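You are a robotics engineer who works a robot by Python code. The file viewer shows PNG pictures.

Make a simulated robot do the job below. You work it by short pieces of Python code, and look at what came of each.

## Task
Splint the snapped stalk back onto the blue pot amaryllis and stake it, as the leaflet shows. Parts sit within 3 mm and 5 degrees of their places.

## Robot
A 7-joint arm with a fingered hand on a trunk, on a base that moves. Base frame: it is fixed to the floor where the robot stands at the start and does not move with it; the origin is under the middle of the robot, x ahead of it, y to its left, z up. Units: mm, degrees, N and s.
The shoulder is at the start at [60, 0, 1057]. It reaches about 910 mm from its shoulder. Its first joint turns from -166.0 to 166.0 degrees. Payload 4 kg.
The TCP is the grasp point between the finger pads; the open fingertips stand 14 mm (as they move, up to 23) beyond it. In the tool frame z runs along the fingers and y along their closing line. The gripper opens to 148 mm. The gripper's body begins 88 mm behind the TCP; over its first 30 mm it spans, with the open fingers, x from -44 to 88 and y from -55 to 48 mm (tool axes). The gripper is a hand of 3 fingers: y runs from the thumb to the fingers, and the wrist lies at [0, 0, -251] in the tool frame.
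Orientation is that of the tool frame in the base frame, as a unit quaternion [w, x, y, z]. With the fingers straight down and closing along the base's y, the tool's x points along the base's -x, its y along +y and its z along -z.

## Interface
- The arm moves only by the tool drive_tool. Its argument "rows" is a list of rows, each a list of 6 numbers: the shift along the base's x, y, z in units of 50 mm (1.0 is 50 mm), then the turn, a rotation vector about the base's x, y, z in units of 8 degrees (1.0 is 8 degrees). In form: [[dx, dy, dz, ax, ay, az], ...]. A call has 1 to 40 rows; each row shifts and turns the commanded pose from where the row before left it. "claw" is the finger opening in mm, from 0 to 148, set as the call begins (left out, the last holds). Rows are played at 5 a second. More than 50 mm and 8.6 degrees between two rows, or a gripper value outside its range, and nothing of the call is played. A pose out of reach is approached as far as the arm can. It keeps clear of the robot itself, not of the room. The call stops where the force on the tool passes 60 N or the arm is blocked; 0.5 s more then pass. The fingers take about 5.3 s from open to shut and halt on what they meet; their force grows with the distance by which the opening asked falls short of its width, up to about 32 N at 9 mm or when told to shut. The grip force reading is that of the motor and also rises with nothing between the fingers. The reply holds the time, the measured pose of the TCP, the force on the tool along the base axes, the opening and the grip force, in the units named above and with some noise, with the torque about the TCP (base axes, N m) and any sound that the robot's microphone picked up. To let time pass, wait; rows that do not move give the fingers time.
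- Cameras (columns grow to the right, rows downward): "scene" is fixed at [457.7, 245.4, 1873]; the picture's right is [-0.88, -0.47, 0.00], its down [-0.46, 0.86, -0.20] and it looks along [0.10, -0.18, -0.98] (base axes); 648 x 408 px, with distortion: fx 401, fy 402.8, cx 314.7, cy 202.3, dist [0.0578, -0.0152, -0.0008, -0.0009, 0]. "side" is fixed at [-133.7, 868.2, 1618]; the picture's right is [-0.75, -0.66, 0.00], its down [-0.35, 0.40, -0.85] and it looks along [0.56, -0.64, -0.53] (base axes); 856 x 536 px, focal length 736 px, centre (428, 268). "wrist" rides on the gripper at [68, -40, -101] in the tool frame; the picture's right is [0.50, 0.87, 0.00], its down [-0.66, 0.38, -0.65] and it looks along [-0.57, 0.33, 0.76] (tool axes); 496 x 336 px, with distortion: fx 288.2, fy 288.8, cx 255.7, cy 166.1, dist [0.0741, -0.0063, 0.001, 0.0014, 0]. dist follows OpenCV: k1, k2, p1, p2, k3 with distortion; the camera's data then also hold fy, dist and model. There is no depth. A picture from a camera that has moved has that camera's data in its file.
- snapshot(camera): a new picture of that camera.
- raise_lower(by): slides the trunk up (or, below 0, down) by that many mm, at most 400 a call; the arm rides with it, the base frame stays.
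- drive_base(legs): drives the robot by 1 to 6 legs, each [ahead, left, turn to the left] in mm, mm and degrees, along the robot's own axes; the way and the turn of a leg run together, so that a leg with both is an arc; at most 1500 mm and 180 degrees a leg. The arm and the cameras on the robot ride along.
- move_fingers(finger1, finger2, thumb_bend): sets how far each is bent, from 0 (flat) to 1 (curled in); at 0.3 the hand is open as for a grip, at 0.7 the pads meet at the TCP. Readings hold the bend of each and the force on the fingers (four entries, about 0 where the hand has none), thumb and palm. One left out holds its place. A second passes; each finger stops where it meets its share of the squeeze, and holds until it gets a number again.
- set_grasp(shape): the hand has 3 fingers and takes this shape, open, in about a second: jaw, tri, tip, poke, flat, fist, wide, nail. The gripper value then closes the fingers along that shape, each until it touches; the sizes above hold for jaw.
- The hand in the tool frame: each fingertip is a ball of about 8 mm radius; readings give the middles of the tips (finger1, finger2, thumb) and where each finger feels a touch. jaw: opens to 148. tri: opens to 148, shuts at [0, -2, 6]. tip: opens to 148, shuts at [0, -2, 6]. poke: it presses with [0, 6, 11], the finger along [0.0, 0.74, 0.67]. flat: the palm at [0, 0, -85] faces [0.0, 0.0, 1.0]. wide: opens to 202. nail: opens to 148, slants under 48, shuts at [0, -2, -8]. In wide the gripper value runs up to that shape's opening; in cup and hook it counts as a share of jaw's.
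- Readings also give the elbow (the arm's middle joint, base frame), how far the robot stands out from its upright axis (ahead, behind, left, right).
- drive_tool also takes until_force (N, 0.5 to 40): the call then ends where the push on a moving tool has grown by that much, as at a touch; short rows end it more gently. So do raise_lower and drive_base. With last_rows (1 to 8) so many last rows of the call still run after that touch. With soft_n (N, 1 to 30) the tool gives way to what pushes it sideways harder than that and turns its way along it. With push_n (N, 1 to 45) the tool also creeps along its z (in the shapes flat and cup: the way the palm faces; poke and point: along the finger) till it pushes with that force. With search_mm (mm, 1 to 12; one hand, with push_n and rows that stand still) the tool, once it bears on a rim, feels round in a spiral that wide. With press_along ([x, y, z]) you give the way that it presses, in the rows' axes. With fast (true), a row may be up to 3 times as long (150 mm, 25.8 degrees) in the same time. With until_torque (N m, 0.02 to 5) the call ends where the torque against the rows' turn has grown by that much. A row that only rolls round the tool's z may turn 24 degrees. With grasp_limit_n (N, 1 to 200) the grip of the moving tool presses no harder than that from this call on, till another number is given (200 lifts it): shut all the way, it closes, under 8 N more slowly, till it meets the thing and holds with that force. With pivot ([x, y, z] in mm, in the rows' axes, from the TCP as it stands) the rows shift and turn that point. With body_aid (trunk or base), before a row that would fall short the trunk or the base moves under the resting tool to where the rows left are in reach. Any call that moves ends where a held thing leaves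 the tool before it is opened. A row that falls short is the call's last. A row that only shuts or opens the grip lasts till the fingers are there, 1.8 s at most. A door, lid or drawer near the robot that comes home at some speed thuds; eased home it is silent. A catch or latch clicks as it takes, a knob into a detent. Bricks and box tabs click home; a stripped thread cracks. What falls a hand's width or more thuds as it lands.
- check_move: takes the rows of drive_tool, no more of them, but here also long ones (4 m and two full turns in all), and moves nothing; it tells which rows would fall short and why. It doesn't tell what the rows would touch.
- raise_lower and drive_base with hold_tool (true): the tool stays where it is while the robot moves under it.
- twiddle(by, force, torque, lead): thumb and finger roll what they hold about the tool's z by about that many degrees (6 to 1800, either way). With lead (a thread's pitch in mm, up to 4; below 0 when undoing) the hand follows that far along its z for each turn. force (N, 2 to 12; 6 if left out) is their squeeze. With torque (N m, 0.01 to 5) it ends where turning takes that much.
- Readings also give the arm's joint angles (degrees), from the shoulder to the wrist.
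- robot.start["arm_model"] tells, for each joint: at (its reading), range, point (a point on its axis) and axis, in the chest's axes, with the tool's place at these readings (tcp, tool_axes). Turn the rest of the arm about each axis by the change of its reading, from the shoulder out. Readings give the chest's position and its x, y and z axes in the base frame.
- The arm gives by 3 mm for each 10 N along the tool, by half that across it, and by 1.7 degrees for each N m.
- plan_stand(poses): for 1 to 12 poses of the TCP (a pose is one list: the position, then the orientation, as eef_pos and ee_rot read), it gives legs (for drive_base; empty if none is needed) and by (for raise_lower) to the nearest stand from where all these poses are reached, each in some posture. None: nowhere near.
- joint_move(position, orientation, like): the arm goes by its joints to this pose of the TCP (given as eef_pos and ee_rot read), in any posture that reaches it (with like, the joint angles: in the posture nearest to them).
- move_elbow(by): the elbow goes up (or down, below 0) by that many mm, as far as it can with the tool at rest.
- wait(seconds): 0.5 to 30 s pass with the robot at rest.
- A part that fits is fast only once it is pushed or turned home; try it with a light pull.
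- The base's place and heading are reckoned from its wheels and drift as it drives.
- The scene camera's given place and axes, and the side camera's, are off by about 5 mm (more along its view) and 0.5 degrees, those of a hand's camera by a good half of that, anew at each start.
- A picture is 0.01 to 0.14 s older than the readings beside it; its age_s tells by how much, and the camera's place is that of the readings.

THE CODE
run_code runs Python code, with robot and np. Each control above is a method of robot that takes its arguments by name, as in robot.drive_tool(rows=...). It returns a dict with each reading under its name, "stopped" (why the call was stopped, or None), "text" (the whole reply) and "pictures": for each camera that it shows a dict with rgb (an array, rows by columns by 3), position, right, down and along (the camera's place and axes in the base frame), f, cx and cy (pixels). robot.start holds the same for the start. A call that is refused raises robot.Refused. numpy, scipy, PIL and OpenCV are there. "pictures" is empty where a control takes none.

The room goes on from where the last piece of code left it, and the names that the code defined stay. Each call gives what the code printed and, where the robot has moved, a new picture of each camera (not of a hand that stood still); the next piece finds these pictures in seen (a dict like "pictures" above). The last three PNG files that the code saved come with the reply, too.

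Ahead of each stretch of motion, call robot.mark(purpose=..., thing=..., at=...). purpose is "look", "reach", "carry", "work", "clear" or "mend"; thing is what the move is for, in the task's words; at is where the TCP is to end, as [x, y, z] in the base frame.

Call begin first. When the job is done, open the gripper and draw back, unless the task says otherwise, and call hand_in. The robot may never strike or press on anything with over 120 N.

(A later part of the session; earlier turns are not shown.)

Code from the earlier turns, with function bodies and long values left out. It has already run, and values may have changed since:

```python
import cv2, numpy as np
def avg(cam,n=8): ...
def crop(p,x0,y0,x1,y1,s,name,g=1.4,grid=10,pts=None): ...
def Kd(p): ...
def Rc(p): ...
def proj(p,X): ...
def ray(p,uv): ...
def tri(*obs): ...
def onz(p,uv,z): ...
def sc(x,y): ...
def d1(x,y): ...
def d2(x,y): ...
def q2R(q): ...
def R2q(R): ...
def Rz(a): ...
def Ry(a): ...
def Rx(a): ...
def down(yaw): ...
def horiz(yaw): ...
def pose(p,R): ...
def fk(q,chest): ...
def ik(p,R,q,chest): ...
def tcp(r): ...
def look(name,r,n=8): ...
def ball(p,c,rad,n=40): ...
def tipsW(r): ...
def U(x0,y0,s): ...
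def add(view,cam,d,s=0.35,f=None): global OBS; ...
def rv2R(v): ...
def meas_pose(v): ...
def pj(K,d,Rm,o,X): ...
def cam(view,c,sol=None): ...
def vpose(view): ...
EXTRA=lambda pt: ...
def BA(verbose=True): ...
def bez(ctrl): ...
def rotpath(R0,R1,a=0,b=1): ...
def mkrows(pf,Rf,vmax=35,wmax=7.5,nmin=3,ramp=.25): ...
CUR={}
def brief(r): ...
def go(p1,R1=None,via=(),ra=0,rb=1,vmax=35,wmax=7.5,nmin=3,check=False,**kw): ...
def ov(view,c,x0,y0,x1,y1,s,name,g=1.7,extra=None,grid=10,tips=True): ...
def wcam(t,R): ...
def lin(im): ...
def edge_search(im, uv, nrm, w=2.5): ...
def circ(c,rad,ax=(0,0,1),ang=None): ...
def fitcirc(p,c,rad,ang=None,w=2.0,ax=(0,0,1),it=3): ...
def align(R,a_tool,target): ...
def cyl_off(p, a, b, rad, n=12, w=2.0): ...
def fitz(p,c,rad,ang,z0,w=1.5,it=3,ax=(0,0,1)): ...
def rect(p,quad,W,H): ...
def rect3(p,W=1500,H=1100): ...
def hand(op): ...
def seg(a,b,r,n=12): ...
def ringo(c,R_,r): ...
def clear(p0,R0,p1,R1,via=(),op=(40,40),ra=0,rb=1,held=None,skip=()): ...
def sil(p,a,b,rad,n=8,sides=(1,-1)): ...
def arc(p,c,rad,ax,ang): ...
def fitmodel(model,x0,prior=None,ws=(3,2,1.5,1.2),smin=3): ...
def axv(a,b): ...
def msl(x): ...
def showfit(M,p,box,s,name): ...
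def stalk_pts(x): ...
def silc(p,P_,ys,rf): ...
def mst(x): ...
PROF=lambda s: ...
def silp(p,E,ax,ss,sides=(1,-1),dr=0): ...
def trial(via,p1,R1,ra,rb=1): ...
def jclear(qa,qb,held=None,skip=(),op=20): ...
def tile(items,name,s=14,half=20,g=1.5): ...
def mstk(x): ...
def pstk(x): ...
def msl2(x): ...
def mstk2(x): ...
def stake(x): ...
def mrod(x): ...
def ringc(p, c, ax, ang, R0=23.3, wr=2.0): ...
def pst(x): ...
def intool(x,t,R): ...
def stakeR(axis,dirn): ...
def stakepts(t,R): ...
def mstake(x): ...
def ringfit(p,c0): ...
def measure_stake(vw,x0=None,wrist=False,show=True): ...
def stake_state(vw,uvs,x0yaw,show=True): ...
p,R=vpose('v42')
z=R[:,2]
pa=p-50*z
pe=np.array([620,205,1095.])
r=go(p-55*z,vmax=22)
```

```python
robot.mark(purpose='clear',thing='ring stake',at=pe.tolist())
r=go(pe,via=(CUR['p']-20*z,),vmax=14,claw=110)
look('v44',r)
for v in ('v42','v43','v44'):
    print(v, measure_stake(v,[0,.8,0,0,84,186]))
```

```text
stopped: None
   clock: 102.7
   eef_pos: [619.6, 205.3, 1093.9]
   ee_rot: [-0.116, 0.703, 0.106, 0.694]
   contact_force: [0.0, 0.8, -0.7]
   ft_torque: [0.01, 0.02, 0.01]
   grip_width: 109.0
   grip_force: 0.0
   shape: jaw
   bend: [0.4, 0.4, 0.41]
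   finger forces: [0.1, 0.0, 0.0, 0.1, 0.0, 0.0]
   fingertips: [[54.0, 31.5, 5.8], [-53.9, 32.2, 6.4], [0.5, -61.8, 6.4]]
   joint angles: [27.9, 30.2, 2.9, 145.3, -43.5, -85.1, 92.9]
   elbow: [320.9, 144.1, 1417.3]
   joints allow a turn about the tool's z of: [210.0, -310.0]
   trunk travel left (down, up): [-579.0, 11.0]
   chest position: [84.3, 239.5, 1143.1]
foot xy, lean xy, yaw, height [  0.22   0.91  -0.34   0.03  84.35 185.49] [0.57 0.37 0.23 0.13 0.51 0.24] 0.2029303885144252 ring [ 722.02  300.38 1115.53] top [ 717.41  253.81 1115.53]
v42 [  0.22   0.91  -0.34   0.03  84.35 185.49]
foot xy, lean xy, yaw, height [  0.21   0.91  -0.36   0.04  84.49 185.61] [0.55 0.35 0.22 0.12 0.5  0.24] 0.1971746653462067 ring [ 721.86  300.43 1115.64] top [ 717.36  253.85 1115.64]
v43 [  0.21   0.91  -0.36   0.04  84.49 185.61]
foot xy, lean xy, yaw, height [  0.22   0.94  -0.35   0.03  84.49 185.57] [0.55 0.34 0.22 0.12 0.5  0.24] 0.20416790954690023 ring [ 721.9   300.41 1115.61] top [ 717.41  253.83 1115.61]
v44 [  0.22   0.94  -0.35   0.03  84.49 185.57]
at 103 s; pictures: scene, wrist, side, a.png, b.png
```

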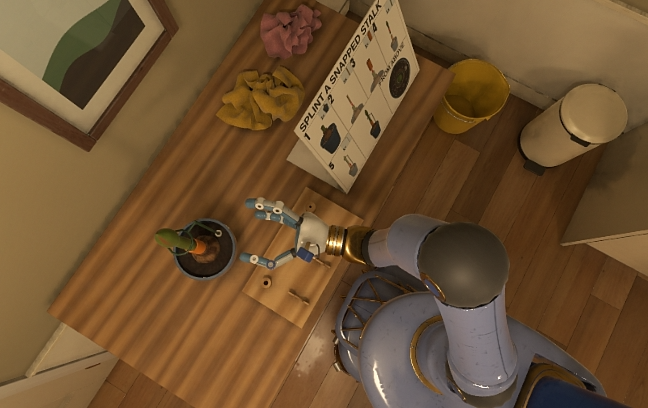

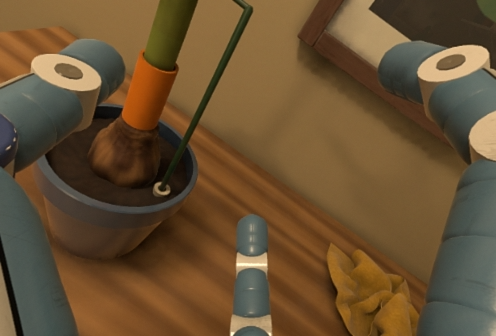

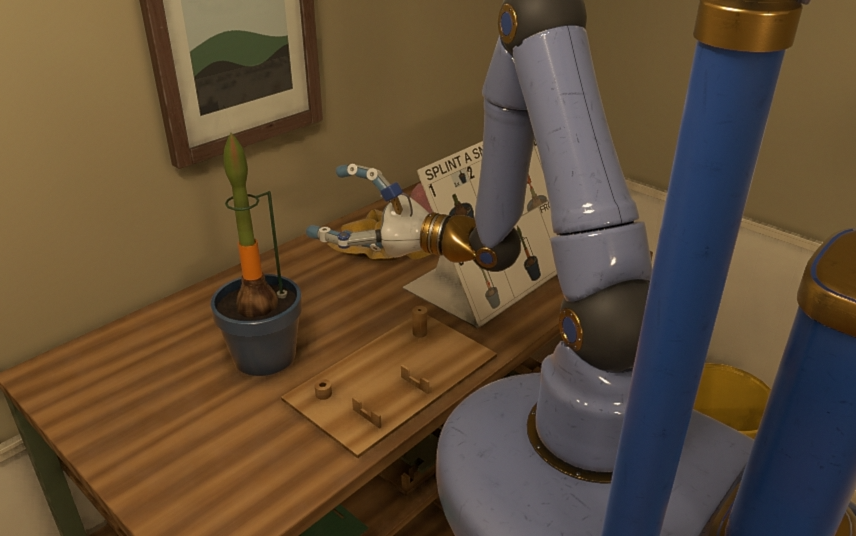

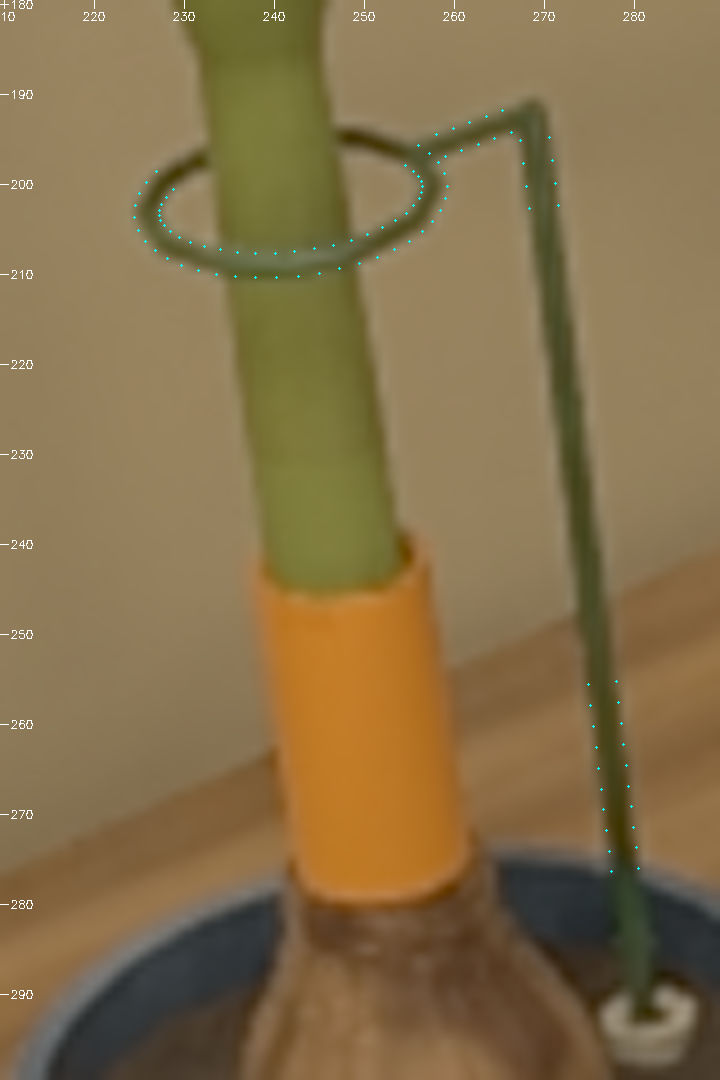

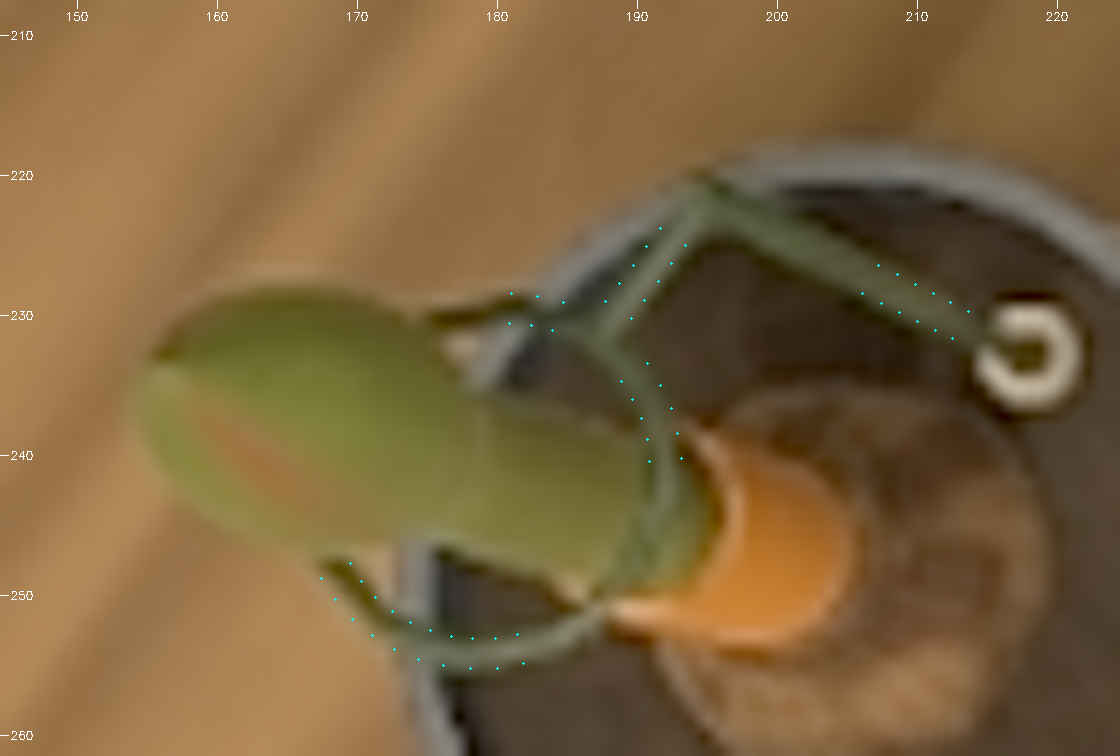

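Request:
hand_in()

```text
Handed in.
```

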